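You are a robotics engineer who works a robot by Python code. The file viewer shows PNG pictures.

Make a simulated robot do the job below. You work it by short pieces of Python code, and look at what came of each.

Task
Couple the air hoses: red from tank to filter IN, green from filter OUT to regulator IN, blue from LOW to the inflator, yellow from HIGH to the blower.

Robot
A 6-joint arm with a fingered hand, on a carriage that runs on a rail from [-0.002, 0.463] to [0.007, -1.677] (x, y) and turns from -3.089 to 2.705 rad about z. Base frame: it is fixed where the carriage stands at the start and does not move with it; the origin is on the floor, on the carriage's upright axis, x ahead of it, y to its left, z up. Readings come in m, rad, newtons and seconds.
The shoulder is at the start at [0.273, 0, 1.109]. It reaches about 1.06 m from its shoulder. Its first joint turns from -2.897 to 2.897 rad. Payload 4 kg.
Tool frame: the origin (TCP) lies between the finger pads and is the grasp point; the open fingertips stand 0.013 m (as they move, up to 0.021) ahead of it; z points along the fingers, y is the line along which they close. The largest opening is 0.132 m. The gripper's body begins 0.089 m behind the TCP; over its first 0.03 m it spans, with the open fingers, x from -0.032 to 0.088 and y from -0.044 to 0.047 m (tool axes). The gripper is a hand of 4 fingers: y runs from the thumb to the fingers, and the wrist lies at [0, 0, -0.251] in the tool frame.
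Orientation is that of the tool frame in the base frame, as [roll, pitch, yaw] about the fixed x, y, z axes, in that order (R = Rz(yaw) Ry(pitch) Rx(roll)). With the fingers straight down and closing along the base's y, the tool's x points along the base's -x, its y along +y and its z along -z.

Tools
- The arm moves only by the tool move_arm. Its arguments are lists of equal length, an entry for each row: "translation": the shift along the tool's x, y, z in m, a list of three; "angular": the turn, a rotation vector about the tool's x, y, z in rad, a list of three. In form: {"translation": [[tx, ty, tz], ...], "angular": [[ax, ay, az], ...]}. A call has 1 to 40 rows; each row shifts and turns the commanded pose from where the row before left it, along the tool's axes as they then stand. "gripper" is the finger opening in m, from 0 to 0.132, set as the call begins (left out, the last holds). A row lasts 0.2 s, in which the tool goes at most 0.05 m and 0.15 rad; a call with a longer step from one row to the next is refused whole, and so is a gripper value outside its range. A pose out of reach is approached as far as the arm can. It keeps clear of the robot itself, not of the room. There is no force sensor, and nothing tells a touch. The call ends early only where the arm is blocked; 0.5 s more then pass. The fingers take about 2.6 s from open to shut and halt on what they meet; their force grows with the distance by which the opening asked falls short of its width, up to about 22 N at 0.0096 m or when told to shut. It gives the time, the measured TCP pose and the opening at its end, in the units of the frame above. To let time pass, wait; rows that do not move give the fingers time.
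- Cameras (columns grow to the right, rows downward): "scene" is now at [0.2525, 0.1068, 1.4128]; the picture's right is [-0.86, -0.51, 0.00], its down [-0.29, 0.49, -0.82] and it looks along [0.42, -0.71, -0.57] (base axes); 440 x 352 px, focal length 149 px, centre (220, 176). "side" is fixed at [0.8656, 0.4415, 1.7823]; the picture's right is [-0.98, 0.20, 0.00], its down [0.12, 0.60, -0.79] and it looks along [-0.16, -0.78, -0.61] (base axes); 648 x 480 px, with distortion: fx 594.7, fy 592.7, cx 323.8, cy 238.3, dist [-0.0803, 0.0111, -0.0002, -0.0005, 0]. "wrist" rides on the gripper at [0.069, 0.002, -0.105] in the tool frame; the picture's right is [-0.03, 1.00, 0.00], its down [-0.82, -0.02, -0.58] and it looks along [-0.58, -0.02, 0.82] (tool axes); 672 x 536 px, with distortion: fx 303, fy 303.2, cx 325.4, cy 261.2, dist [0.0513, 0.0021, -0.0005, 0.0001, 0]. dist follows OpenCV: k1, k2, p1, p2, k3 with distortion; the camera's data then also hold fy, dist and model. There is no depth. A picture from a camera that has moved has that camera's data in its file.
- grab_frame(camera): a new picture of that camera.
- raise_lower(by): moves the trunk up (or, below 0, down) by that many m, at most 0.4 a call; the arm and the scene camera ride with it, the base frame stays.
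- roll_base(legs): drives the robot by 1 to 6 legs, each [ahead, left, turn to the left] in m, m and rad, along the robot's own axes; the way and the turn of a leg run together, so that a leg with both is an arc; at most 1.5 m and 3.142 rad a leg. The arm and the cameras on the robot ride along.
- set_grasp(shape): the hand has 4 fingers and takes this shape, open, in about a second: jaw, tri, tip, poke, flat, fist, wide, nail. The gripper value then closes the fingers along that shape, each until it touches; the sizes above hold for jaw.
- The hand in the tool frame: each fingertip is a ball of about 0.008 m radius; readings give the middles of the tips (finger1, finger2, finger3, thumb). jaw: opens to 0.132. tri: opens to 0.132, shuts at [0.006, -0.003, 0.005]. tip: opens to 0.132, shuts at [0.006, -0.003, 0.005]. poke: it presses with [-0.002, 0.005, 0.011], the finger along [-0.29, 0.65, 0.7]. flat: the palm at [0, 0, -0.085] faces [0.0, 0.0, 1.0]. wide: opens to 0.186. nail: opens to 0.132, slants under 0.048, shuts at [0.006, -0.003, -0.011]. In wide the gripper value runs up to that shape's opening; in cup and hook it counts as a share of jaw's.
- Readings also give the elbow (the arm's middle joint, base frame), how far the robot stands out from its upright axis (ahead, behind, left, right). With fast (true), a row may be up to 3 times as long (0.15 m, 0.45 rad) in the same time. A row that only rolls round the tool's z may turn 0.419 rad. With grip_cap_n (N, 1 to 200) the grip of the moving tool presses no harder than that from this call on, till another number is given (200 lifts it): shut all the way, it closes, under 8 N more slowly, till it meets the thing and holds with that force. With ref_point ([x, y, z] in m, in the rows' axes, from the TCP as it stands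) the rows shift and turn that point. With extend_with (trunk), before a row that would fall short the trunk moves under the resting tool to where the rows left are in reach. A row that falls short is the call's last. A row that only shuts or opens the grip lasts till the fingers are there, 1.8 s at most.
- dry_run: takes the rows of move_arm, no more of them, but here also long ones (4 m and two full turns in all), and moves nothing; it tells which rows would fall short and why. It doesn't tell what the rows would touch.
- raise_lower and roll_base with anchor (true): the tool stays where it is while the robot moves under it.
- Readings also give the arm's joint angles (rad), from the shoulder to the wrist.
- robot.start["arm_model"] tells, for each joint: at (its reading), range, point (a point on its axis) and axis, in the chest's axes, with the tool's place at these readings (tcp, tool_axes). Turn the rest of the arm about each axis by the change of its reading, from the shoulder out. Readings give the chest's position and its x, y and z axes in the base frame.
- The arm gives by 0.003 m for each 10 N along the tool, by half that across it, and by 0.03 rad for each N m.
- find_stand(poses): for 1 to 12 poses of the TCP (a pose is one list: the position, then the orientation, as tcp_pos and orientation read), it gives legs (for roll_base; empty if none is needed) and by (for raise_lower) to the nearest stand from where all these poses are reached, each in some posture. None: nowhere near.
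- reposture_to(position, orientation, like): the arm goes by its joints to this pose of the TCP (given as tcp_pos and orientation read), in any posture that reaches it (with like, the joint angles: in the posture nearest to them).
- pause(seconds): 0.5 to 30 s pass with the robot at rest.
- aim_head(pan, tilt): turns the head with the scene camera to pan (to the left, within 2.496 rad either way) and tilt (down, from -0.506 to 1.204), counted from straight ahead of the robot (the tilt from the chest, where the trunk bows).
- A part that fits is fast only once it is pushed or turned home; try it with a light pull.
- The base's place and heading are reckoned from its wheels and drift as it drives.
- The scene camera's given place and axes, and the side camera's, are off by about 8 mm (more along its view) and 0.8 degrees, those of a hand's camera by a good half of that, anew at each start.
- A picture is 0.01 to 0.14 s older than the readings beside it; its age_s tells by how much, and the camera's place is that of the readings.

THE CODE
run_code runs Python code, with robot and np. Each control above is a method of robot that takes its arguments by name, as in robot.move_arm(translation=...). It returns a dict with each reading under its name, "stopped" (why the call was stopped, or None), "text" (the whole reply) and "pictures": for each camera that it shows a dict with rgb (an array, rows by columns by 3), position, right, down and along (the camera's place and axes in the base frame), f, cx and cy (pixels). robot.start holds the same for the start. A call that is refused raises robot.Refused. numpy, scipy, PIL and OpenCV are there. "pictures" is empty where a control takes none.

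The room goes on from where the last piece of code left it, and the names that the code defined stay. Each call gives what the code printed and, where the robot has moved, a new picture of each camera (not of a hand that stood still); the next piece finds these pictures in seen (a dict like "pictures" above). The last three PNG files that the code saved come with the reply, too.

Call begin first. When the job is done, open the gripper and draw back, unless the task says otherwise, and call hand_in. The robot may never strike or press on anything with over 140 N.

Request:
begin()

```text
The code runs in /workdir/runs/start0.
clock: 0.0
tcp_pos: [0.3395, -0.515, 1.2396]
orientation: [3.141, -0.001, 3.14]
finger_gap: 0.1321
shape: jaw
fingertips: [[0.0179, 0.0738, 0.0045], [-0.0174, 0.0742, 0.005], [-0.018, -0.0734, 0.0048], [0.0184, -0.0746, 0.0056]]
joint angles: [1.442, 0.244, 0.0, 1.489, -0.002, 1.408, -3.011]
elbow: [0.2929, -0.1411, 1.5098]
trunk travel left (down, up): [-0.425, 0.203]
robot x, y, heading: [-0.0012, -0.001, -0.003]
stands out: [0.384, 0.3, 0.694, 1.907]
chest position: [0.2728, -0.0006, 1.1098]
chest axes: [[1.0, 0.0, 0.0], [0.0, 1.0, 0.0], [0.0, 0.0, 1.0]]
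head pan, tilt: [-1.033, 0.604]
at 0 s; pictures: scene, wrist, side
```

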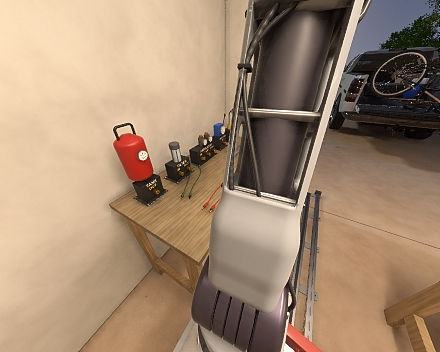

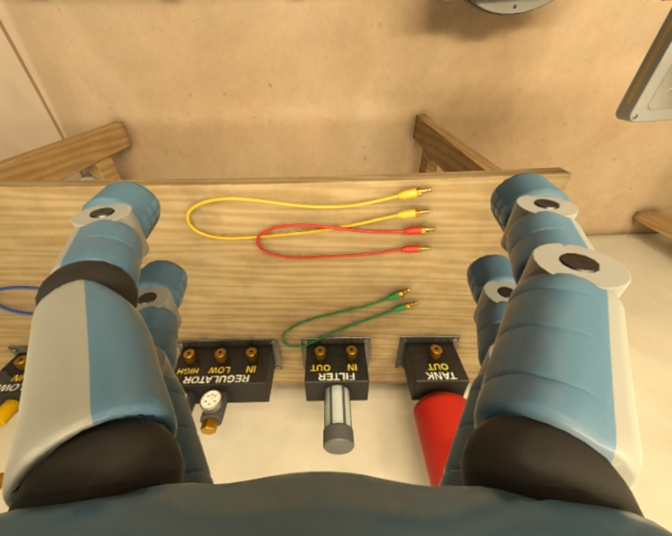

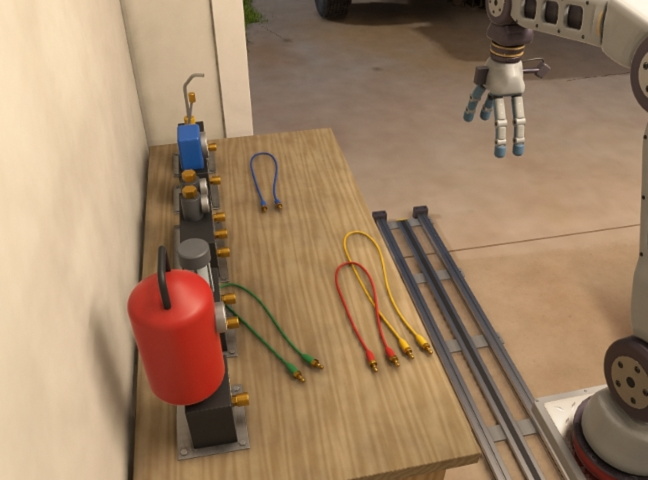

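```python
import pprint, cv2
from PIL import Image
s=robot.start
for k,v in s.items():
    if k!='pictures': print(k, ':', v)
for c,p in s['pictures'].items():
    print(c,{k:(v if k!='rgb' else v.shape) for k,v in p.items()})
def save(img,name,scale=2,crop=None):
    if crop: 
        x0,y0,x1,y1=crop; img=img[y0:y1,x0:x1]
    Image.fromarray(img).resize((int(img.shape[1]*scale),int(img.shape[0]*scale)),Image.LANCZOS).save(name)
save(s['pictures']['wrist']['rgb'],'w.png',2)
save(s['pictures']['side']['rgb'],'s.png',2)
```

```text
stopped : None
text : clock: 0.0
tcp_pos: [0.3395, -0.515, 1.2396]
orientation: [3.141, -0.001, 3.14]
finger_gap: 0.1321
shape: jaw
fingertips: [[0.0179, 0.0738, 0.0045], [-0.0174, 0.0742, 0.005], [-0.018, -0.0734, 0.0048], [0.0184, -0.0746, 0.0056]]
joint angles: [1.442, 0.244, 0.0, 1.489, -0.002, 1.408, -3.011]
elbow: [0.2929, -0.1411, 1.5098]
trunk travel left (down, up): [-0.425, 0.203]
robot x, y, heading: [-0.0012, -0.001, -0.003]
stands out: [0.384, 0.3, 0.694, 1.907]
chest position: [0.2728, -0.0006, 1.1098]
chest axes: [[1.0, 0.0, 0.0], [0.0, 1.0, 0.0], [0.0, 0.0, 1.0]]
head pan, tilt: [-1.033, 0.604]
clock : 0.0
tcp_pos : [0.3395, -0.515, 1.2396]
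orientation : [3.141, -0.001, 3.14]
finger_gap : 0.1321
shape : jaw
fingertips : [[0.0179, 0.0738, 0.0045], [-0.0174, 0.0742, 0.005], [-0.018, -0.0734, 0.0048], [0.0184, -0.0746, 0.0056]]
joint angles : [1.442, 0.244, 0.0, 1.489, -0.002, 1.408, -3.011]
elbow : [0.2929, -0.1411, 1.5098]
trunk travel left (down, up) : [-0.425, 0.203]
robot x, y, heading : [-0.0012, -0.001, -0.003]
stands out : [0.384, 0.3, 0.694, 1.907]
chest position : [0.2728, -0.0006, 1.1098]
chest axes : [[1.0, 0.0, 0.0], [0.0, 1.0, 0.0], [0.0, 0.0, 1.0]]
head pan, tilt : [-1.033, 0.604]
arm_model : {'at': [1.44182, 0.24435, 0.0, 1.48807, -0.00157, 1.40918, -3.00999], 'range': [[-2.86234, 2.86234], [-1.46608, 2.05949], [0.0, 0.0], [0.03491, 2.56563], [-2.86234, 2.86234], [-2.00713, 2.00713], [-3.00197, 3.00197]], 'point': [[0.0, 0.0, -0.1625], [0.0, 0.0, 0.0], [0.004, -0.0305, 0.1234], [0.0182, -0.1402, 0.4017], [0.0343, -0.2644, 0.4219], [0.0667, -0.5147, 0.3807], [0.0666, -0.5147, 0.3107]], 'axis': [[0.0, 0.0, -1.0], [0.9917, 0.1286, 0.0], [0.0, 0.0, 0.0], [0.9917, 0.1286, 0.0], [0.1269, -0.9788, -0.1609], [0.9917, 0.1288, -0.0015], [-0.0015, -0.0002, -1.0]], 'slides': [False, False, False, False, False, False, False], 'tcp': [0.0663, -0.5147, 0.1294], 'tool_axes': [[-1.0, 0.0024, 0.0015], [0.0024, 1.0, -0.0002], [-0.0015, -0.0002, -1.0]]}
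scene {'position': array([0.2525, 0.1068, 1.4128]), 'right': array([-0.8588, -0.5123,  0.    ]), 'down': array([-0.2912,  0.4881, -0.8228]), 'along': array([ 0.4215, -0.7066, -0.5684]), 'f': 149.1, 'cx': 220.0, 'cy': 176.0, 'age_s': 0.023, 'rgb': (352, 440, 3)}
wrist {'position': array([ 0.2708, -0.5129,  1.3426]), 'right': array([ 2.840e-02,  9.996e-01, -9.000e-04]), 'down': array([ 0.8172, -0.0227,  0.5759]), 'along': array([ 0.5757, -0.017 , -0.8175]), 'f': 303.0, 'cx': 325.4, 'cy': 261.2, 'fy': 303.2, 'dist': array([ 0.0513,  0.0021, -0.0005,  0.0001,  0.    ]), 'model': 'radial', 'age_s': 0.053, 'rgb': (536, 672, 3)}
side {'position': array([0.8656, 0.4415, 1.7823]), 'right': array([-0.9795,  0.2016,  0.    ]), 'down': array([ 0.1225,  0.5954, -0.7941]), 'along': array([-0.1601, -0.7778, -0.6078]), 'f': 594.7, 'cx': 323.8, 'cy': 238.3, 'fy': 592.7, 'dist': array([-0.0803,  0.0111, -0.0002, -0.0005,  0.    ]), 'model': 'radial', 'age_s': 0.037, 'rgb': (480, 648, 3)}
at 0 s; pictures: w.png, s.png
```

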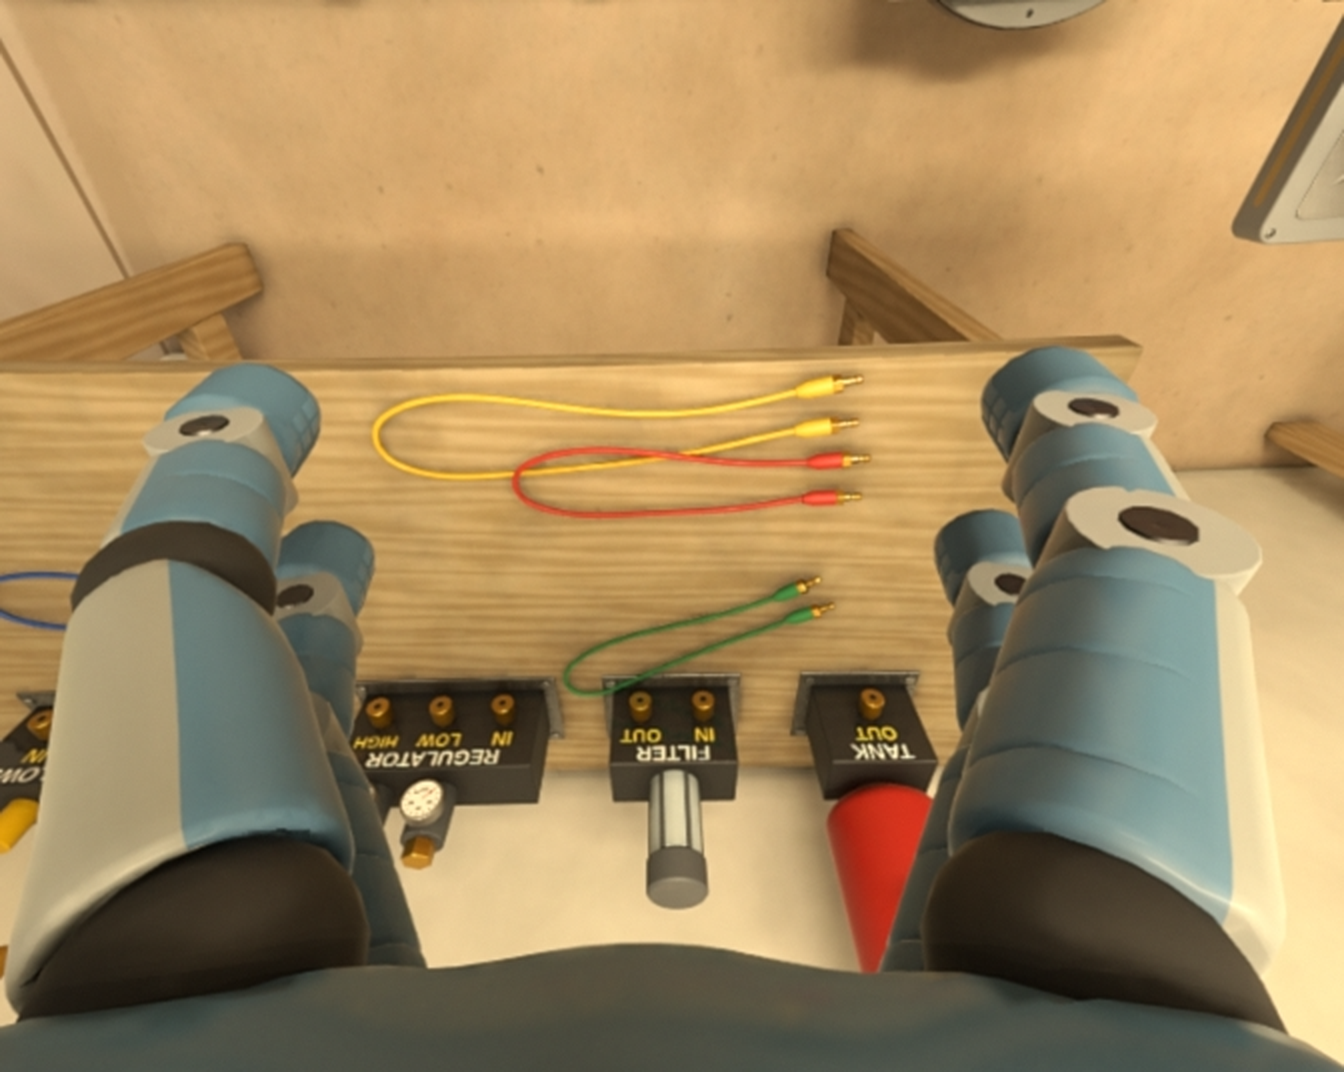

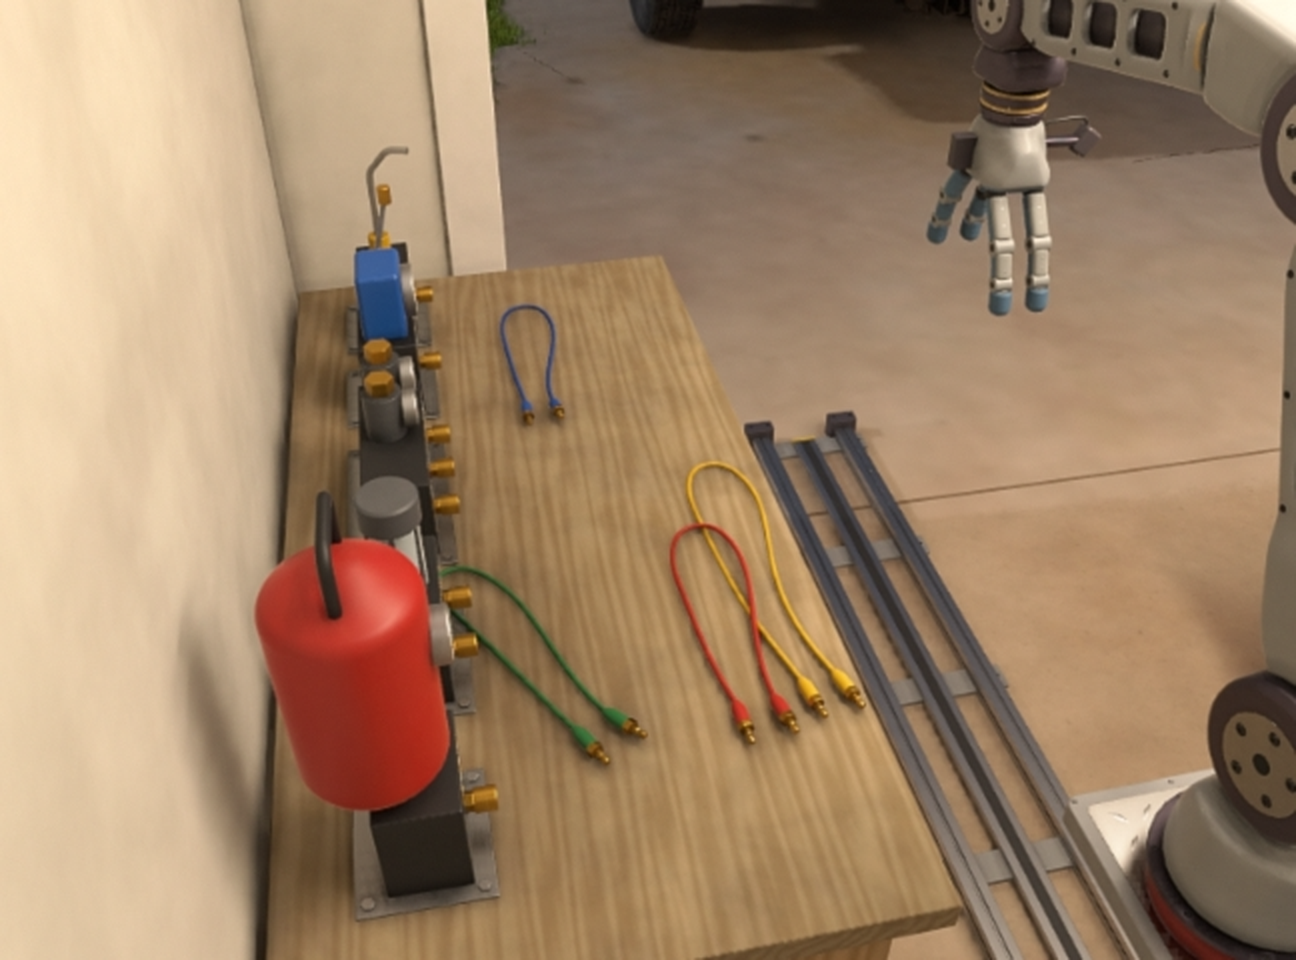

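```python
from scipy.spatial.transform import Rotation as Rot
np.set_printoptions(precision=4,suppress=True)
def Kd(p):
    K=np.array([[p['f'],0,p['cx']],[0,p.get('fy',p['f']),p['cy']],[0,0,1.]])
    d=np.array(p.get('dist',np.zeros(5)),float)
    return K,d
def camR(p):
    M=np.array([p['right'],p['down'],p['along']]).T
    u,_,vt=np.linalg.svd(M); return u@vt
def ray(p,uv):
    K,d=Kd(p)
    n=cv2.undistortPoints(np.array([[uv]],float),K,d)[0,0]
    v=camR(p)@np.array([n[0],n[1],1.]); return np.array(p['position'],float),v/np.linalg.norm(v)
def proj(p,X):
    K,d=Kd(p); X=np.atleast_2d(np.array(X,float))
    Xc=(X-p['position'])@camR(p)
    return cv2.projectPoints(Xc,np.zeros(3),np.zeros(3),K,d)[0][:,0]
def tri(obs):
    A=np.zeros((3,3));b=np.zeros(3);rs=[]
    for p,uv in obs:
        o,v=ray(p,uv);M=np.eye(3)-np.outer(v,v);A+=M;b+=M@o;rs.append((o,M))
    X=np.linalg.solve(A,b)
    return X,np.array([np.linalg.norm(M@(X-o)) for o,M in rs])
def onplane(p,uv,val,ax=2):
    o,v=ray(p,uv); return o+v*(val-o[ax])/v[ax]
W0=s['pictures']['wrist'];S0=s['pictures']['side']
pairs={'tankout':((872,701),(497,797)),'filtin':((703,703),(478,645)),'filtout':((640,704),(470,597)),'regin':((503,707),(459,504)),'low':((441,708),(455,467)),'high':((378,711),(450,433)),
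'y1tip':((862,380),(862,706)),'y2tip':((858,423),(826,714)),'r1tip':((870,459),(797,730)),'r2tip':((861,497),(752,741)),'g1':((820,579),(646,736)),'g2':((833,606),(607,762)),'corner':((1141,347),(959,911))}
for k,(a,b) in pairs.items():
    print(k,*tri([(W0,np.array(a)/2),(S0,np.array(b)/2)]))
```

```text
tankout [ 0.8646 -0.2684  0.8725] [0.0017 0.0017]
filtin [ 0.8628 -0.4677  0.875 ] [0.0008 0.0008]
filtout [ 0.8642 -0.5431  0.8748] [0.0001 0.0001]
regin [ 0.8626 -0.7065  0.8775] [0.0015 0.0015]
low [ 0.8615 -0.7799  0.8785] [0.0025 0.0025]
high [ 0.8624 -0.8538  0.8798] [0.0028 0.0028]
y1tip [ 0.4785 -0.3348  0.8377] [0.0024 0.0024]
y2tip [ 0.5191 -0.3316  0.8385] [0.0022 0.0022]
r1tip [ 0.5556 -0.3151  0.8408] [0.0019 0.0019]
r2tip [ 0.6023 -0.3144  0.8352] [0.001 0.001]
g1 [ 0.7066 -0.3414  0.8368] [0.0007 0.0007]
g2 [ 0.751  -0.32    0.8323] [0.0007 0.0007]
corner [ 0.4672 -0.097   0.8159] [0.0033 0.0033]
at 0 s; pictures: none, as the robot has not moved
```

```python
import time
last=dict(robot.start)
def upd(r):
    global last
    for k,v in r.items():
        if k!='pictures': last[k]=v
    if r.get('stopped'): print('STOPPED:',r['stopped'])
    return r
def pose(r=None):
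    r=r or last
    return np.array(r['tcp_pos'],float),Rot.from_euler('xyz',r['orientation']).as_matrix()
def rows_to(p0,R0,p1,R1,step=0.03,astep=0.12,n=None):
    rv=Rot.from_matrix(R0.T@R1).as_rotvec()
    if n is None: n=max(1,int(np.ceil(np.linalg.norm(p1-p0)/step)),int(np.ceil(np.linalg.norm(rv)/astep)))
    T=[];A=[];R=R0
    for i in range(n):
        T.append((R.T@(p1-p0)/n).tolist());A.append((rv/n).tolist());R=R@Rot.from_rotvec(rv/n).as_matrix()
    return T,A
def st(r=None):
    r=r or last
    print('t',r['clock'],'p',r['tcp_pos'],'o',r['orientation'],'gap',r['finger_gap'],'q',r['joint angles'],'base',r['robot x, y, heading'])
r=upd(robot.roll_base(legs=[[0,-0.6,0]]));print(r['text']);print(r['pictures'].keys())
```

```text
clock: 3.4
tcp_pos: [0.3417, -1.1104, 1.2378]
orientation: [3.141, -0.001, 3.14]
finger_gap: 0.1321
shape: jaw
fingertips: [[0.0179, 0.0738, 0.0045], [-0.0174, 0.0742, 0.005], [-0.018, -0.0734, 0.0048], [0.0184, -0.0746, 0.0056]]
joint angles: [1.442, 0.244, 0.0, 1.487, -0.002, 1.41, -3.011]
elbow: [0.2936, -0.7384, 1.5096]
trunk travel left (down, up): [-0.425, 0.203]
robot x, y, heading: [0.0003, -0.5965, 0.0]
stands out: [0.384, 0.3, 1.29, 1.311]
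chest position: [0.2766, -0.5957, 1.1094]
chest axes: [[1.0, 0.0001, 0.0], [-0.0001, 1.0, 0.0], [0.0, 0.0, 1.0]]
head pan, tilt: [-1.033, 0.604]
dict_keys([])
at 3 s; pictures: scene, wrist, side
```

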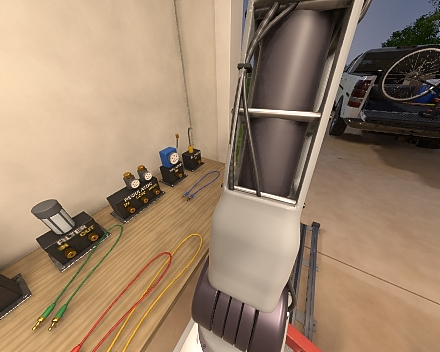

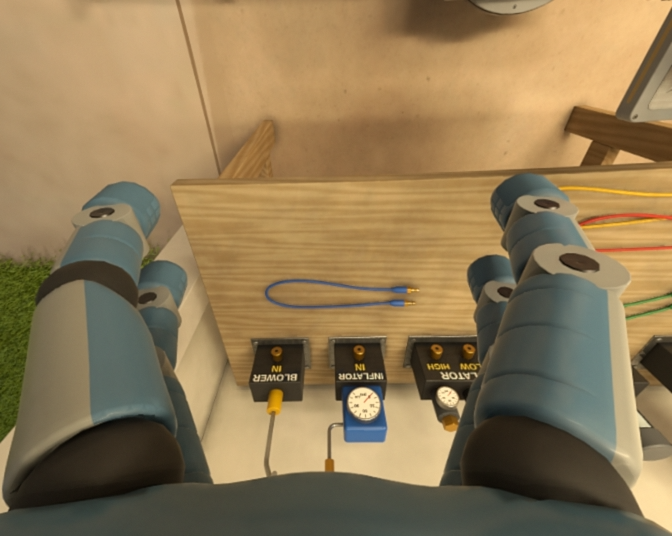

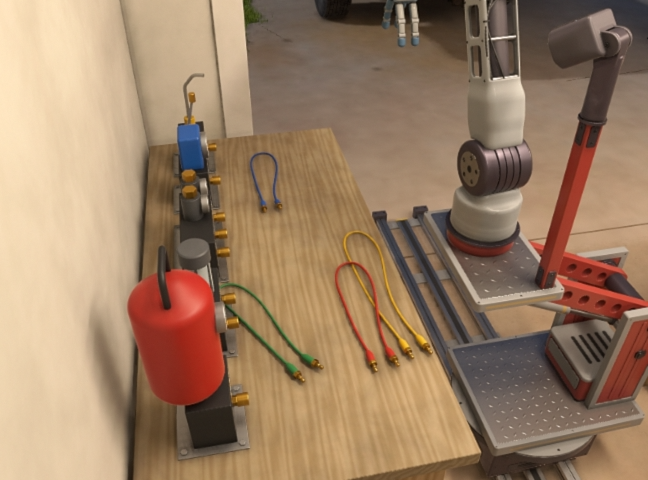

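```python
W1=seen['wrist'];S1=seen['side']
for k,(a,b) in {'infl':((359,351),(220,180)),'blow':((277,352),(216,147.5)),'b1':((419,291),(280,208)),'b2':((416,303),(264.5,211))}.items():
    print(k,*tri([(W1,a),(S1,b)]))
RD=np.diag([-1.,1,-1])
def Rz(a): return Rot.from_euler('z',a).as_matrix()
def Ry(a): return Rot.from_euler('y',a).as_matrix()
def Rx(a): return Rot.from_euler('x',a).as_matrix()
def RT(yaw=0,tilt=0): # yaw: direction (from +x) in which tool -x points; tilt: fingers lean toward that direction
    return Rz(yaw)@Ry(-tilt)@RD
def goto(p1,R1=None,step=0.03,astep=0.12,n=None,verbose=True,**kw):
    p0,R0=pose(); R1=R0 if R1 is None else R1
    T,A=rows_to(p0,R0,np.array(p1,float),R1,step,astep,n)
    for i in range(0,len(T),40):
        r=upd(robot.move_arm(translation=T[i:i+40],angular=A[i:i+40],**kw))
        if r.get('stopped'): break
    if verbose:
        p,R=pose(); print('err',p-p1,Rot.from_matrix(R@R1.T).as_rotvec()); st()
    return r
def dry(p1,R1):
    p0,R0=pose(); T,A=rows_to(p0,R0,np.array(p1,float),R1,0.05,0.15)
    print(robot.dry_run(translation=T,angular=A)['text'])
dry([0.68,-0.85,1.15],RT())
r=goto([0.68,-0.85,1.15],RT());print(r['text'],r['pictures'].keys())
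```

```text
infl [ 0.8634 -1.0464  0.8771] [0.0017 0.0017]
blow [ 0.8629 -1.2414  0.8774] [0.0029 0.0029]
b1 [ 0.7089 -0.9196  0.8434] [0.0012 0.0012]
b2 [ 0.7512 -0.9194  0.838 ] [0.003 0.003]
every row is in reach
fingertips at the last pose, as now bent (base frame): [[0.663, -0.777, 1.146], [0.699, -0.777, 1.146], [0.698, -0.925, 1.146], [0.662, -0.925, 1.146]]
err [ 0.0016 -0.0021 -0.0005] [-0.0016  0.003  -0.0036]
t 6.8 p [0.6816, -0.8521, 1.1495] o [-3.14, -0.003, 3.138] gap 0.1321 q [0.559, 0.19, 0.0, 1.801, -0.005, 1.154, -2.124] base [0.0002, -0.5969, 0.0]
clock: 6.8
tcp_pos: [0.6816, -0.8521, 1.1495]
orientation: [-3.14, -0.003, 3.138]
finger_gap: 0.1321
shape: jaw
fingertips: [[0.0179, 0.0738, 0.0045], [-0.0174, 0.0742, 0.005], [-0.018, -0.0734, 0.0048], [0.0184, -0.0746, 0.0056]]
joint angles: [0.559, 0.19, 0.0, 1.801, -0.005, 1.154, -2.124]
elbow: [0.3752, -0.6599, 1.5207]
joints allow a turn about the tool's z of: [5.061, -0.873]
trunk travel left (down, up): [-0.425, 0.203]
robot x, y, heading: [0.0002, -0.5969, 0.0]
stands out: [0.738, 0.3, 1.291, 1.31]
chest position: [0.2765, -0.5962, 1.1094]
chest axes: [[1.0, 0.0, 0.0001], [0.0, 1.0, 0.0], [-0.0001, 0.0, 1.0]]
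head pan, tilt: [-1.033, 0.604] dict_keys([])
at 7 s; pictures: scene, wrist, side
```

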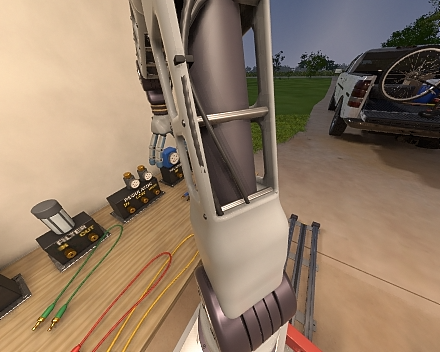

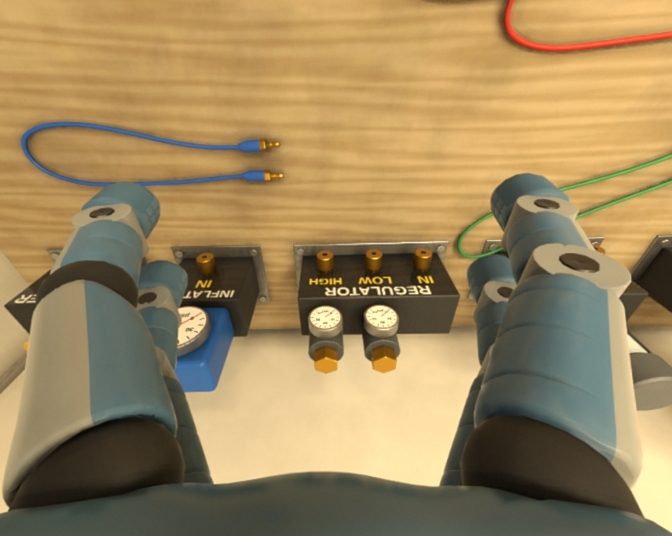

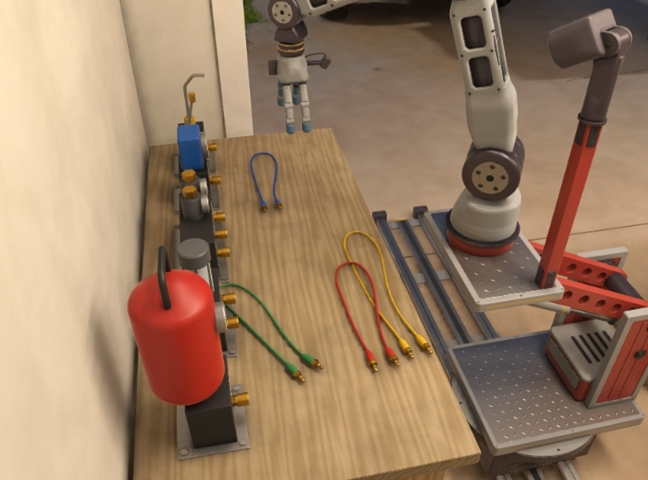

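```python
def grab(c='wrist'):
    r=robot.grab_frame(camera=c); return r['pictures'][c]
frames=[]
def snap(tag=''):
    r=robot.grab_frame(camera='wrist'); p=r['pictures']['wrist']; p['tag']=tag; p['tcp']=pose(); frames.append(p); return p
r=robot.grab_frame(camera='wrist'); print({k:v for k,v in r.items() if k!='pictures'}); print({k:v for k,v in r['pictures']['wrist'].items() if k!='rgb'})
snap('a')
ims=[]
for sh in ['jaw','tri','tip','nail']:
    upd(robot.set_grasp(shape=sh))
    for g in [0.04,0.014]:
        r=upd(robot.move_arm(translation=[[0,0,0]],angular=[[0,0,0]],gripper=g))
        r=upd(robot.move_arm(translation=[[0,0,0]],angular=[[0,0,0]]))
        print(sh,g,r['finger_gap'],r['fingertips'],r['tcp_pos'],r['clock'])
    ims.append(grab()['rgb'])
Image.fromarray(np.vstack([np.hstack(ims[:2]),np.hstack(ims[2:])])).save('shapes.png')
```

```text
{'stopped': None, 'text': 'taken', 'taken': ''}
{'position': array([ 0.6114, -0.8489,  1.2551]), 'right': array([ 0.0294,  0.9996, -0.0031]), 'down': array([ 0.8188, -0.0223,  0.5738]), 'along': array([ 0.5734, -0.0194, -0.8191]), 'f': 303.0, 'cx': 325.4, 'cy': 261.2, 'fy': 303.2, 'dist': array([ 0.0513,  0.0021, -0.0005,  0.0001,  0.    ]), 'model': 'radial', 'age_s': 0.043}
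jaw 0.04 0.0387 [[0.0185, 0.0281, 0.005], [-0.0181, 0.0276, 0.0053], [-0.0171, -0.0277, 0.0045], [0.0185, -0.0277, 0.0061]] [0.6812, -0.8521, 1.1494] 10.5
jaw 0.014 0.0127 [[0.0179, 0.0137, 0.0046], [-0.0187, 0.014, 0.0046], [-0.0181, -0.0131, 0.0051], [0.0173, -0.0151, 0.0051]] [0.6812, -0.8521, 1.1494] 12.1
tri 0.04 0.0401 [[0.0174, 0.0269, 0.0052], [-0.0178, 0.0272, 0.0052], [-0.0182, -0.0286, 0.0056], [0.017, -0.0281, 0.0046]] [0.6812, -0.8521, 1.1494] 15.7
tri 0.014 0.0131 [[0.0175, 0.0139, 0.0045], [-0.0173, 0.0152, 0.0059], [-0.0173, -0.0149, 0.0045], [0.0184, -0.0156, 0.0047]] [0.6812, -0.8521, 1.1494] 17.4
tip 0.04 0.0388 [[0.018, 0.027, 0.0054], [-0.0175, 0.0271, 0.0055], [-0.0175, -0.0275, 0.0057], [0.0177, -0.0279, 0.0059]] [0.6812, -0.8521, 1.1494] 20.8
tip 0.014 0.0134 [[0.0179, 0.0142, 0.0052], [-0.0178, 0.0139, 0.0056], [-0.0179, -0.0141, 0.0042], [0.018, -0.0157, 0.0046]] [0.6812, -0.8521, 1.1494] 22.5
nail 0.04 0.0378 [[0.0174, 0.0276, -0.0107], [-0.0181, 0.0285, -0.0108], [-0.0185, -0.0279, -0.011], [0.0181, -0.0274, -0.0101]] [0.6812, -0.8521, 1.1494] 26.6
nail 0.014 0.0136 [[0.0175, 0.0148, -0.0109], [-0.0189, 0.0151, -0.011], [-0.0186, -0.0151, -0.0116], [0.0187, -0.0149, -0.0106]] [0.6812, -0.8521, 1.1494] 28.7
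at 29 s; pictures: scene, wrist, side, shapes.png
```

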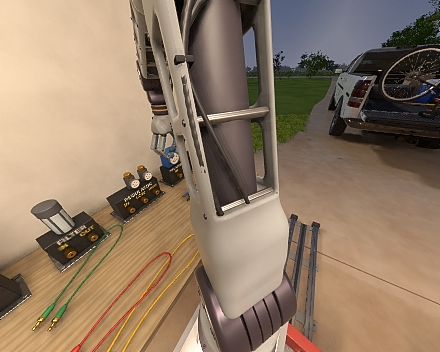

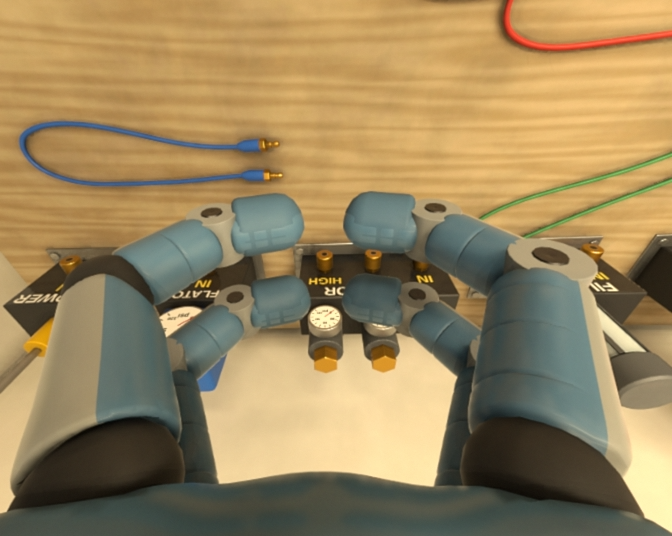

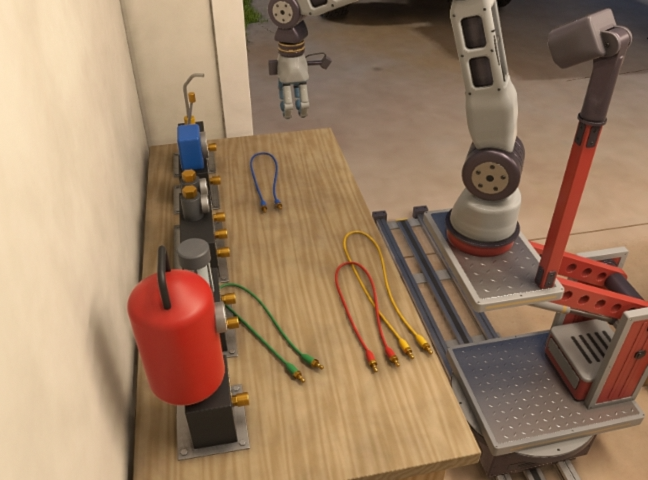

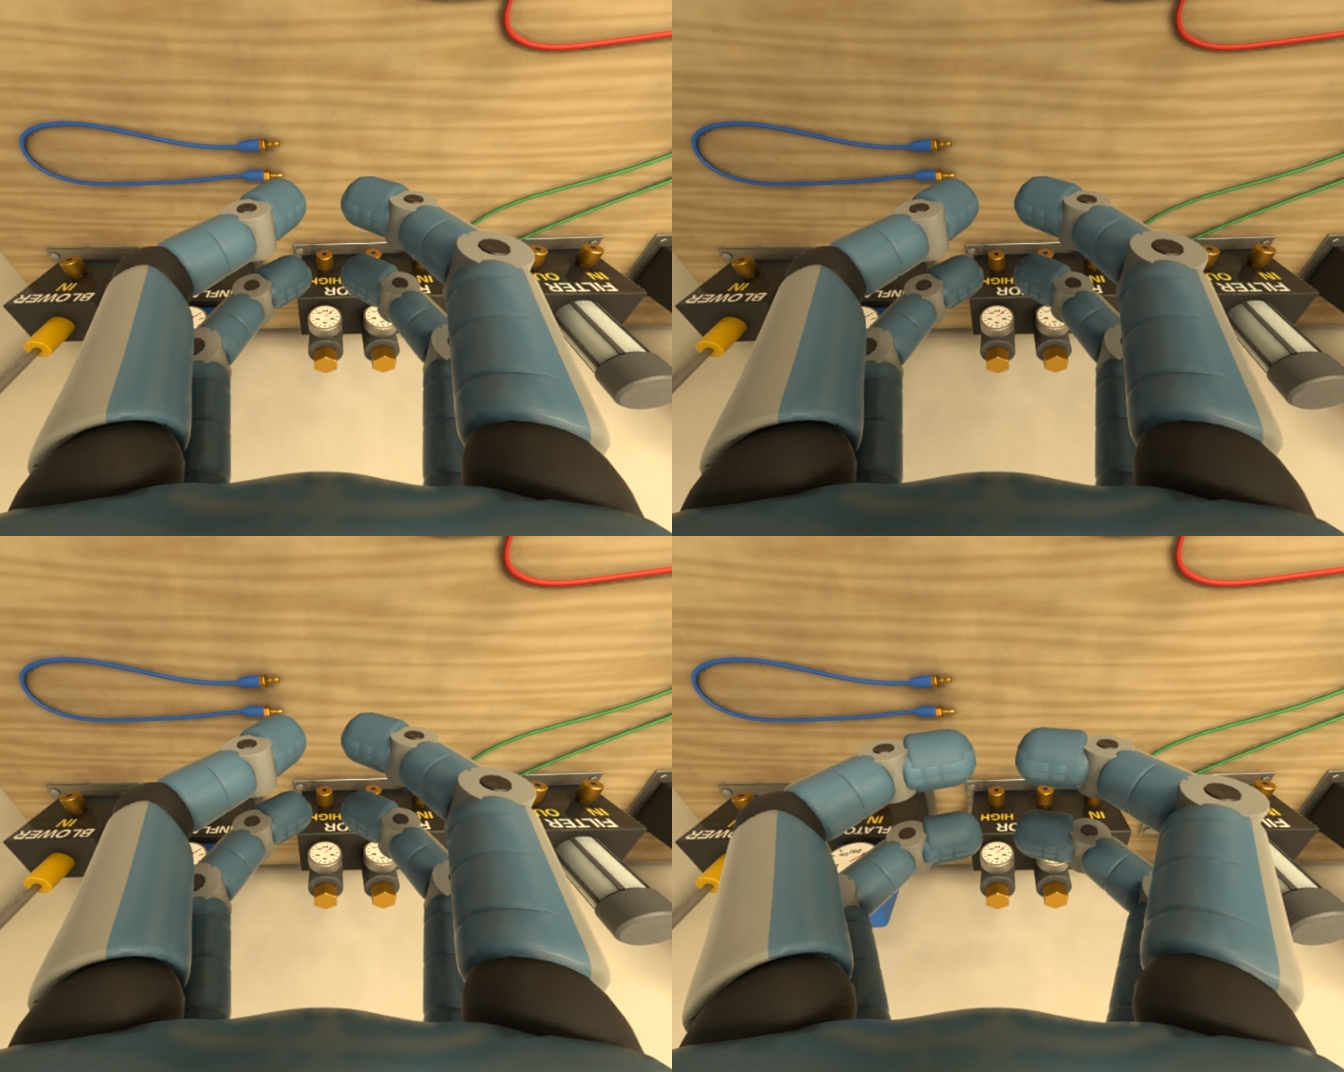

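```python
upd(robot.set_grasp(shape='jaw'))
r=upd(robot.move_arm(translation=[[0,0,0]],angular=[[0,0,0]],gripper=0.132))
goto([0.72,-0.90,0.92],RT()); p=snap('b'); save(p['rgb'],'w1.png',2)
goto([0.70,-0.80,0.92],RT(0,0.5)); p=snap('c'); save(p['rgb'],'w2.png',2)
upd(robot.aim_head(pan=0.0,tilt=0.7))
```

```text
err [-0.0006  0.0034  0.0012] [ 0.0006  0.001  -0.0016]
t 32.0 p [0.7194, -0.8966, 0.9212] o [3.141, -0.001, 3.14] gap 0.1319 q [0.595, 0.588, 0.0, 1.873, -0.002, 0.682, -2.162] base [0.0003, -0.5969, 0.0]
err [ 0.0049 -0.03    0.    ] [-0.0018  0.152   0.0039]
t 33.3 p [0.7049, -0.83, 0.92] o [-3.14, 0.348, -3.137] gap 0.1319 q [0.595, 0.436, 0.0, 2.253, 0.881, 0.25, -3.009] base [0.0002, -0.597, 0.0]
at 35 s; pictures: scene, wrist, side, w1.png, w2.png
```

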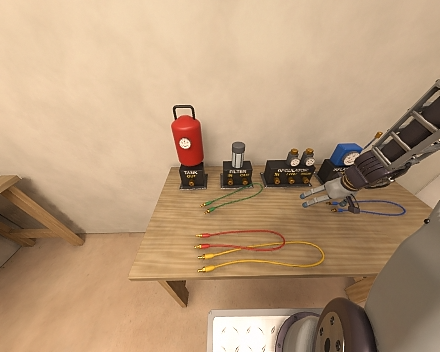

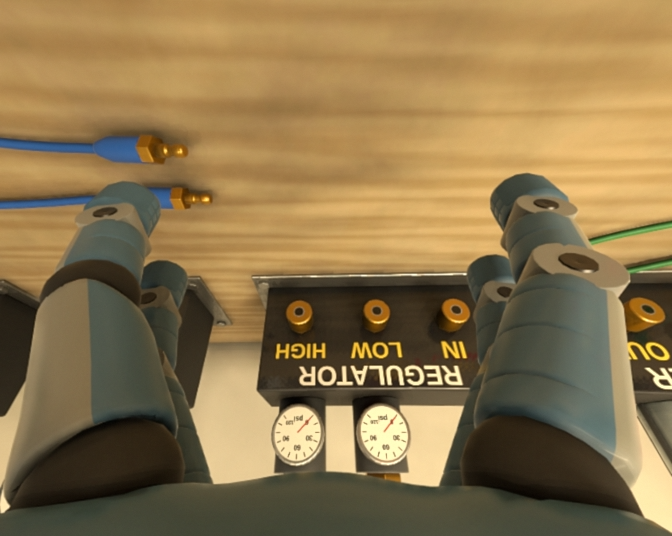

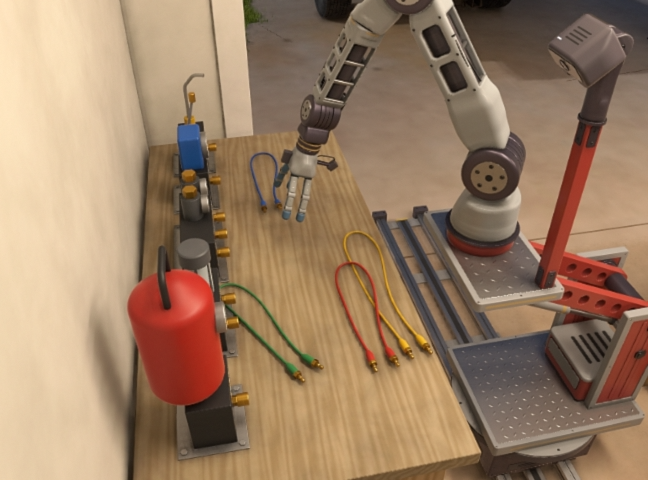

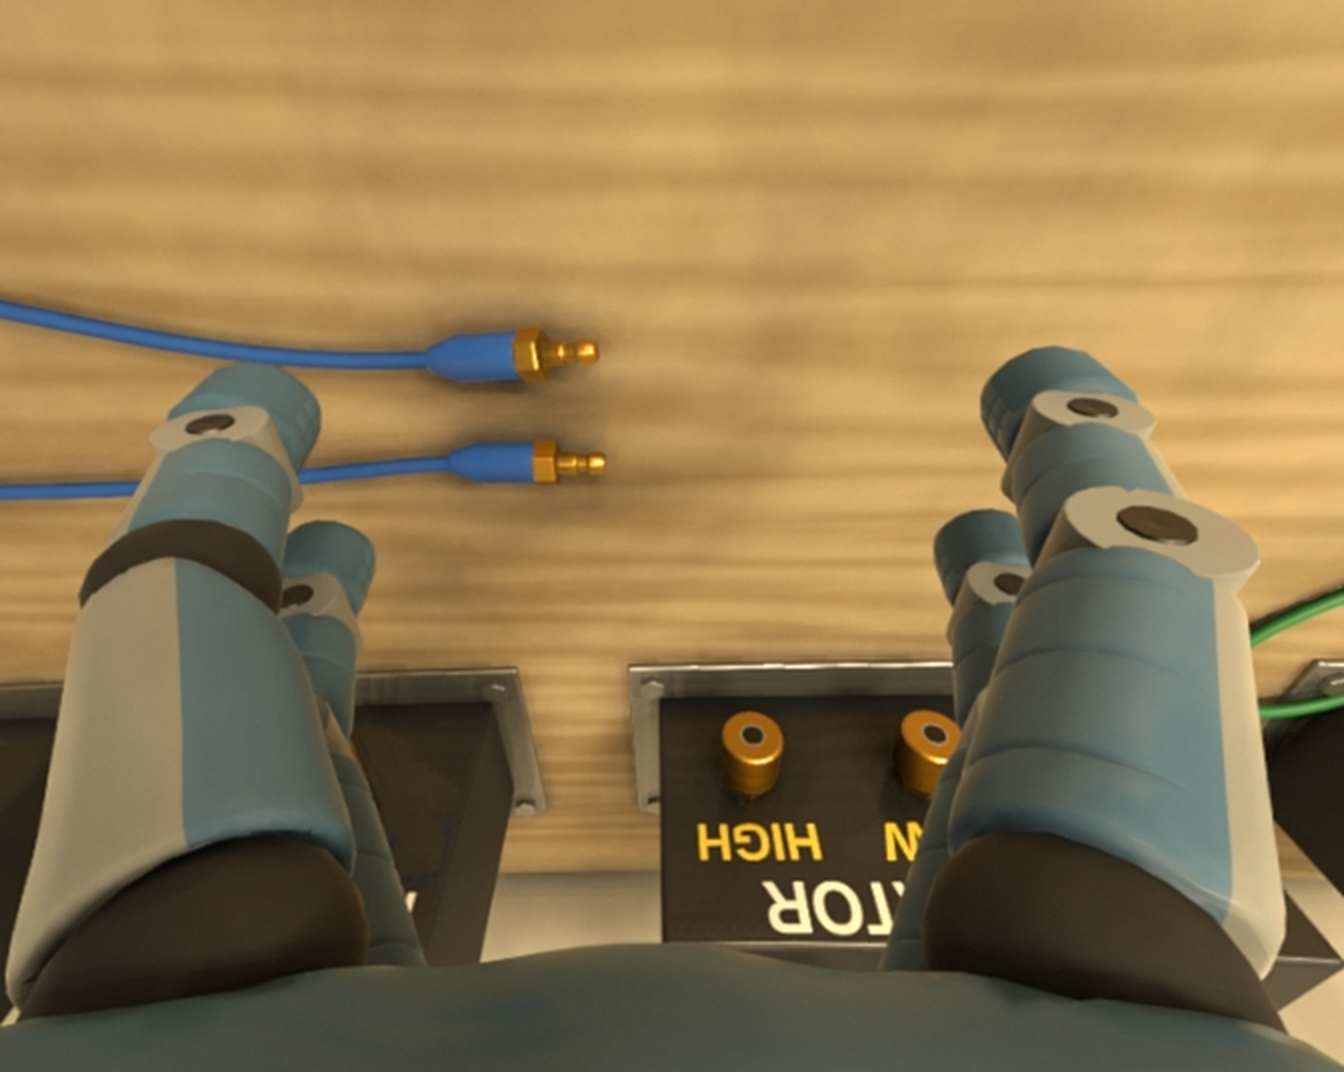

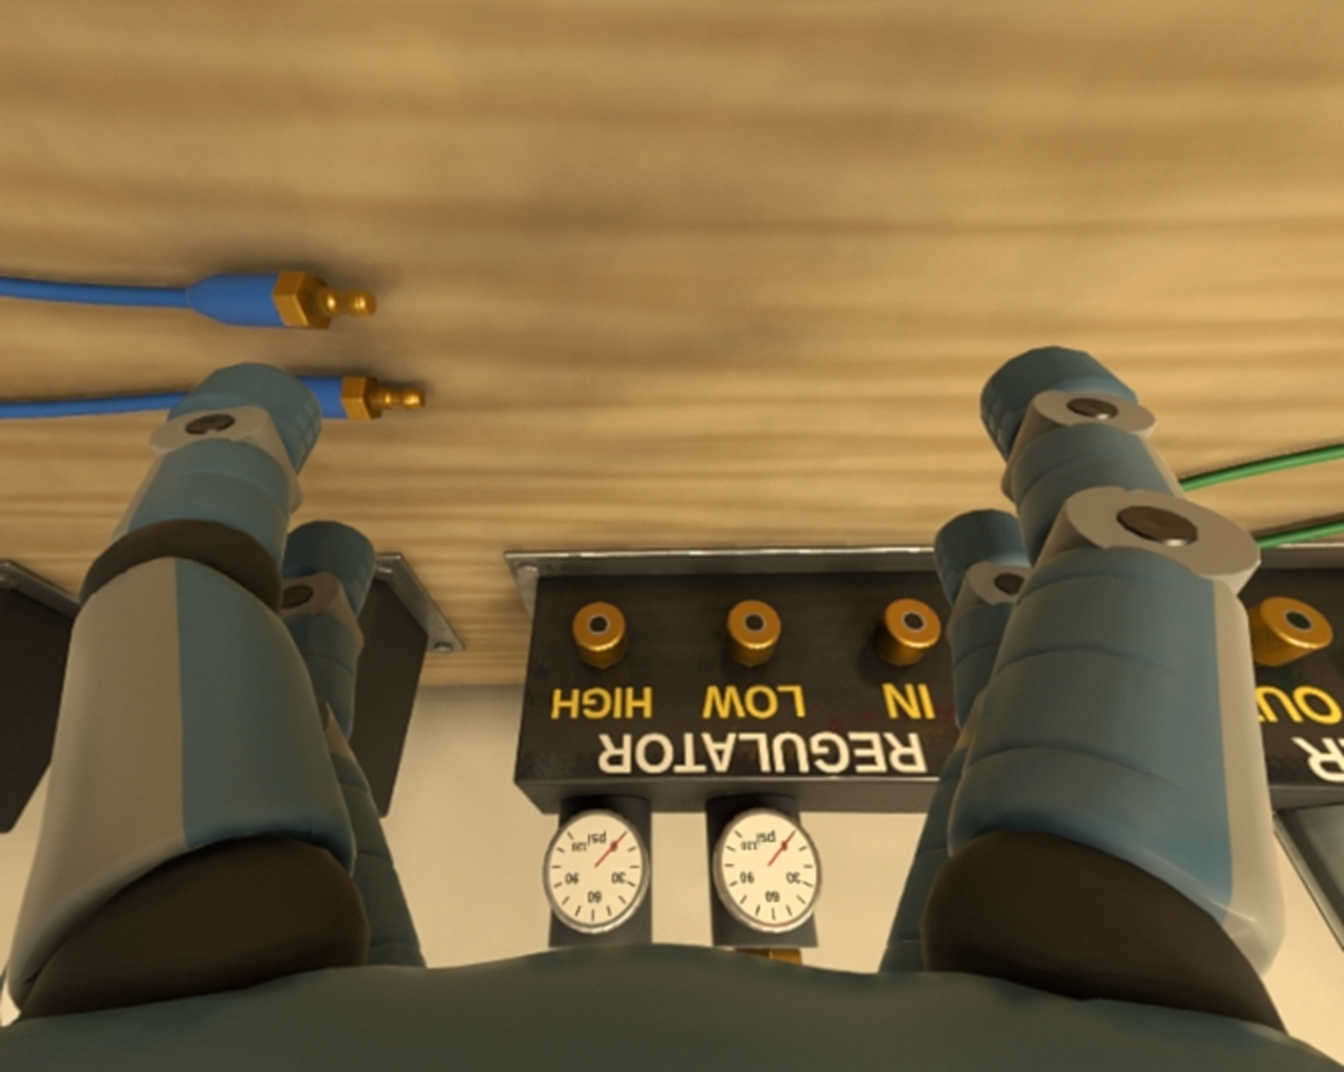

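```python
print(last['text'])
views=[([0.74,-0.82,0.92],RT()),([0.78,-0.78,0.90],RT()),([0.72,-0.76,1.0],RT(0,-0.3)),([0.75,-0.86,0.93],RT(0.6,0)),([0.76,-0.88,0.95],RT(0.9,0.1)),([0.74,-0.72,0.93],RT(-0.5,0)),([0.68,-0.74,0.92],RT(0,0.25)),([0.76,-0.80,0.96],RT()@Rx(0.3)),([0.76,-0.76,0.96],RT()@Rx(-0.3))]
for i,(p_,R_) in enumerate(views):
    goto(p_,R_); upd(robot.pause(seconds=0.5)); st(); snap('v%d'%i)
ims=[f['rgb'] for f in frames[-9:]]
Image.fromarray(np.vstack([np.hstack(ims[i:i+3]) for i in (0,3,6)])).save('views.png')
```

```text
clock: 35.0
tcp_pos: [0.705, -0.8299, 0.9204]
orientation: [3.141, 0.348, -3.137]
finger_gap: 0.1319
shape: jaw
fingertips: [[0.0184, 0.0736, 0.0051], [-0.0178, 0.0745, 0.0043], [-0.0182, -0.0729, 0.0048], [0.0179, -0.0741, 0.0057]]
joint angles: [0.597, 0.435, 0.0, 2.253, 0.881, 0.253, -3.007]
elbow: [0.4541, -0.7164, 1.48]
trunk travel left (down, up): [-0.425, 0.203]
robot x, y, heading: [0.0003, -0.5969, 0.0]
stands out: [0.733, 0.3, 1.291, 1.31]
chest position: [0.2766, -0.5961, 1.1094]
chest axes: [[1.0, 0.0, 0.0], [0.0, 1.0, 0.0], [0.0, 0.0, 1.0]]
head pan, tilt: [-0.002, 0.698]
err [-0.0009 -0.0011 -0.0002] [-0.0046 -0.002  -0.0036]
t 36.3 p [0.7391, -0.8211, 0.9198] o [-3.137, 0.002, 3.138] gap 0.1319 q [0.449, 0.555, 0.0, 1.944, -0.005, 0.641, -2.011] base [0.0003, -0.5969, 0.0]
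t 36.8 p [0.7392, -0.821, 0.9198] o [-3.137, 0.004, 3.138] gap 0.1319 q [0.449, 0.553, 0.0, 1.946, -0.002, 0.639, -2.014] base [0.0003, -0.5969, 0.0]
err [0.0006 0.0023 0.0016] [ 0.0036  0.008  -0.0056]
t 37.8 p [0.7806, -0.7777, 0.9016] o [3.138, -0.008, 3.136] gap 0.1319 q [0.346, 0.627, 0.0, 1.871, 0.002, 0.653, -1.913] base [0.0003, -0.5969, 0.0]
t 38.3 p [0.7805, -0.7775, 0.9013] o [3.136, -0.008, 3.136] gap 0.1319 q [0.346, 0.627, 0.0, 1.873, 0.003, 0.651, -1.915] base [0.0003, -0.5969, 0.0]
err [-0.0002 -0.0011 -0.002 ] [-0.0034 -0.003   0.0026]
t 39.5 p [0.7198, -0.7611, 0.998] o [-3.138, -0.297, -3.14] gap 0.1319 q [0.305, 0.499, 0.0, 1.81, -0.103, 1.117, -1.819] base [0.0003, -0.5969, 0.0]
t 40.0 p [0.7201, -0.7612, 0.9977] o [-3.139, -0.297, -3.139] gap 0.1319 q [0.305, 0.501, 0.0, 1.808, -0.103, 1.119, -1.82] base [0.0003, -0.5969, 0.0]
err [-0.0009 -0.0008  0.001 ] [-0.0004  0.0034  0.0056]
t 41.6 p [0.7491, -0.8608, 0.931] o [3.14, -0.003, -2.536] gap 0.1319 q [0.508, 0.583, 0.0, 1.847, -0.002, 0.714, -2.684] base [0.0003, -0.5969, 0.0]
t 42.1 p [0.7492, -0.8612, 0.9313] o [-3.14, -0.002, -2.539] gap 0.1319 q [0.508, 0.583, 0.0, 1.847, -0.003, 0.714, -2.683] base [0.0003, -0.5969, 0.0]
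err [-0.0022  0.0058 -0.0046] [-0.0219  0.0237 -0.0851]
t 43.0 p [0.7578, -0.8742, 0.9454] o [3.138, 0.068, -2.327] gap 0.1319 q [0.553, 0.581, 0.0, 1.801, 0.099, 0.752, -3.012] base [0.0003, -0.5969, 0.0]
t 43.5 p [0.7577, -0.8741, 0.9453] o [3.138, 0.068, -2.327] gap 0.1319 q [0.553, 0.581, 0.0, 1.803, 0.098, 0.752, -3.011] base [0.0003, -0.5969, 0.0]
err [ 0.0009 -0.0004  0.0003] [-0.0058  0.0032 -0.0066]
t 46.0 p [0.7409, -0.7204, 0.9303] o [-3.135, 0.0, 2.635] gap 0.1319 q [0.257, 0.487, 0.0, 2.044, -0.01, 0.613, -1.312] base [0.0003, -0.5969, 0.0]
t 46.5 p [0.7409, -0.7206, 0.9303] o [-3.137, -0.003, 2.64] gap 0.1319 q [0.257, 0.487, 0.0, 2.044, -0.007, 0.613, -1.318] base [0.0003, -0.5969, 0.0]
err [ 0.002  -0.0017 -0.0017] [ 0.0064 -0.007  -0.0039]
t 47.9 p [0.682, -0.7417, 0.9183] o [3.135, 0.257, 3.136] gap 0.1319 q [0.398, 0.36, 0.0, 2.379, 0.559, 0.195, -2.503] base [0.0003, -0.5969, 0.0]
t 48.4 p [0.6819, -0.7418, 0.9184] o [3.136, 0.256, 3.136] gap 0.1319 q [0.398, 0.36, 0.0, 2.379, 0.553, 0.195, -2.496] base [0.0003, -0.5969, 0.0]
err [ 0.0008  0.0022 -0.0004] [-0.0026  0.001   0.0006]
t 50.5 p [0.7608, -0.7978, 0.9596] o [-2.839, -0.001, -3.141] gap 0.1319 q [0.255, 0.483, 0.0, 1.976, -0.487, 0.663, -1.442] base [0.0003, -0.5969, 0.0]
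t 51.0 p [0.7606, -0.7978, 0.9596] o [-2.839, -0.001, -3.141] gap 0.1319 q [0.255, 0.483, 0.0, 1.976, -0.485, 0.663, -1.443] base [0.0003, -0.5969, 0.0]
err [-0.0019  0.002   0.0011] [-0.0014 -0.001   0.0026]
t 52.6 p [0.7581, -0.758, 0.9611] o [2.843, 0.001, -3.139] gap 0.1319 q [0.454, 0.545, 0.0, 1.857, 0.342, 0.904, -2.262] base [0.0003, -0.5969, 0.0]
t 53.1 p [0.7578, -0.7582, 0.9609] o [2.843, -0.001, -3.141] gap 0.1319 q [0.454, 0.545, 0.0, 1.857, 0.342, 0.904, -2.262] base [0.0003, -0.5969, 0.0]
at 53 s; pictures: scene, wrist, side
```

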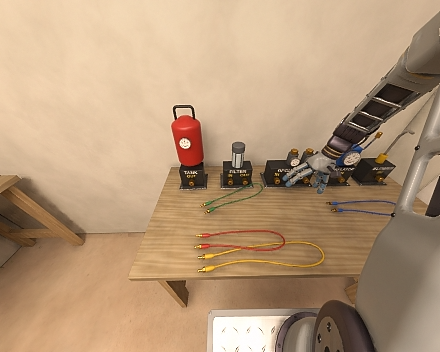

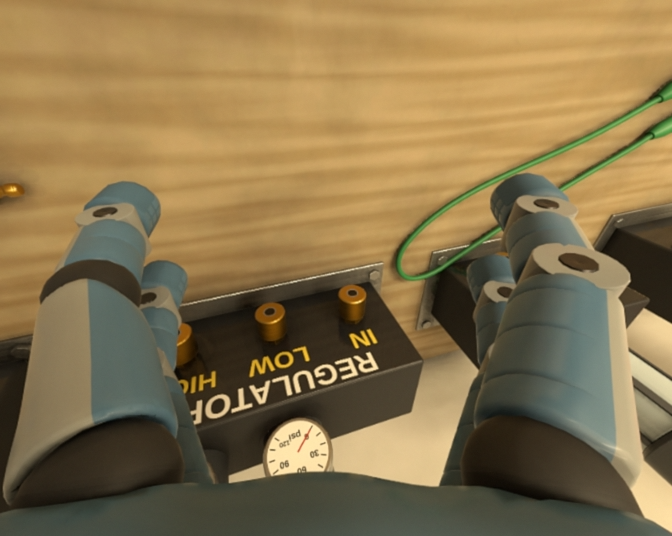

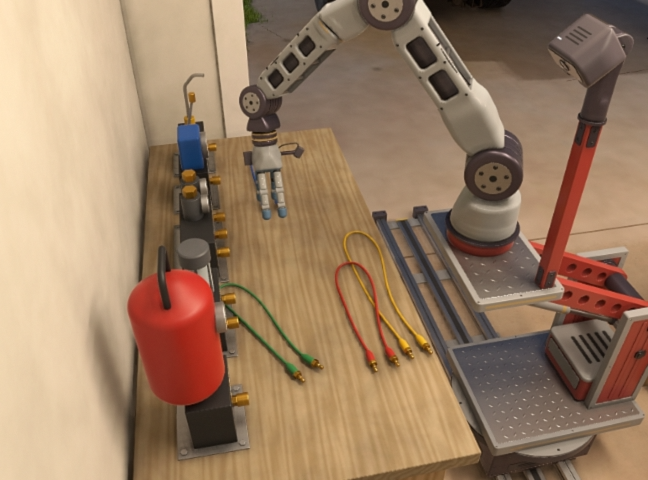

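```python
socks={'high':np.array([0.8624,-0.8538,0.8798]),'low':np.array([0.8615,-0.7799,0.8785]),'regin':np.array([0.8626,-0.7065,0.8775])}
def cropz(img,uv,h=30,z=4,marks=()):
    u,v=int(round(uv[0])),int(round(uv[1]))
    pad=cv2.copyMakeBorder(img,400,400,400,400,cv2.BORDER_CONSTANT)
    u=int(np.clip(u,-300,900));v=int(np.clip(v,-300,800))
    c=pad[v-h+400:v+h+400,u-h+400:u+h+400]
    c=cv2.resize(c,None,fx=z,fy=z,interpolation=cv2.INTER_CUBIC)
    for m in marks:
        q=(np.array(m[:2])-[u-h,v-h]+0.5)*z-0.5
        cv2.drawMarker(c,(int(round(q[0])),int(round(q[1]))),m[2] if len(m)>2 else (0,255,255),cv2.MARKER_CROSS,7,1)
    return c
rows=[]
for k,X in socks.items():
    rows.append(np.hstack([cropz(f['rgb'],proj(f,X)[0],20,3,[proj(f,X)[0]]) for f in frames]))
Image.fromarray(np.vstack(rows)).save('c.png')
```

```text
at 53 s; pictures: c.png
```

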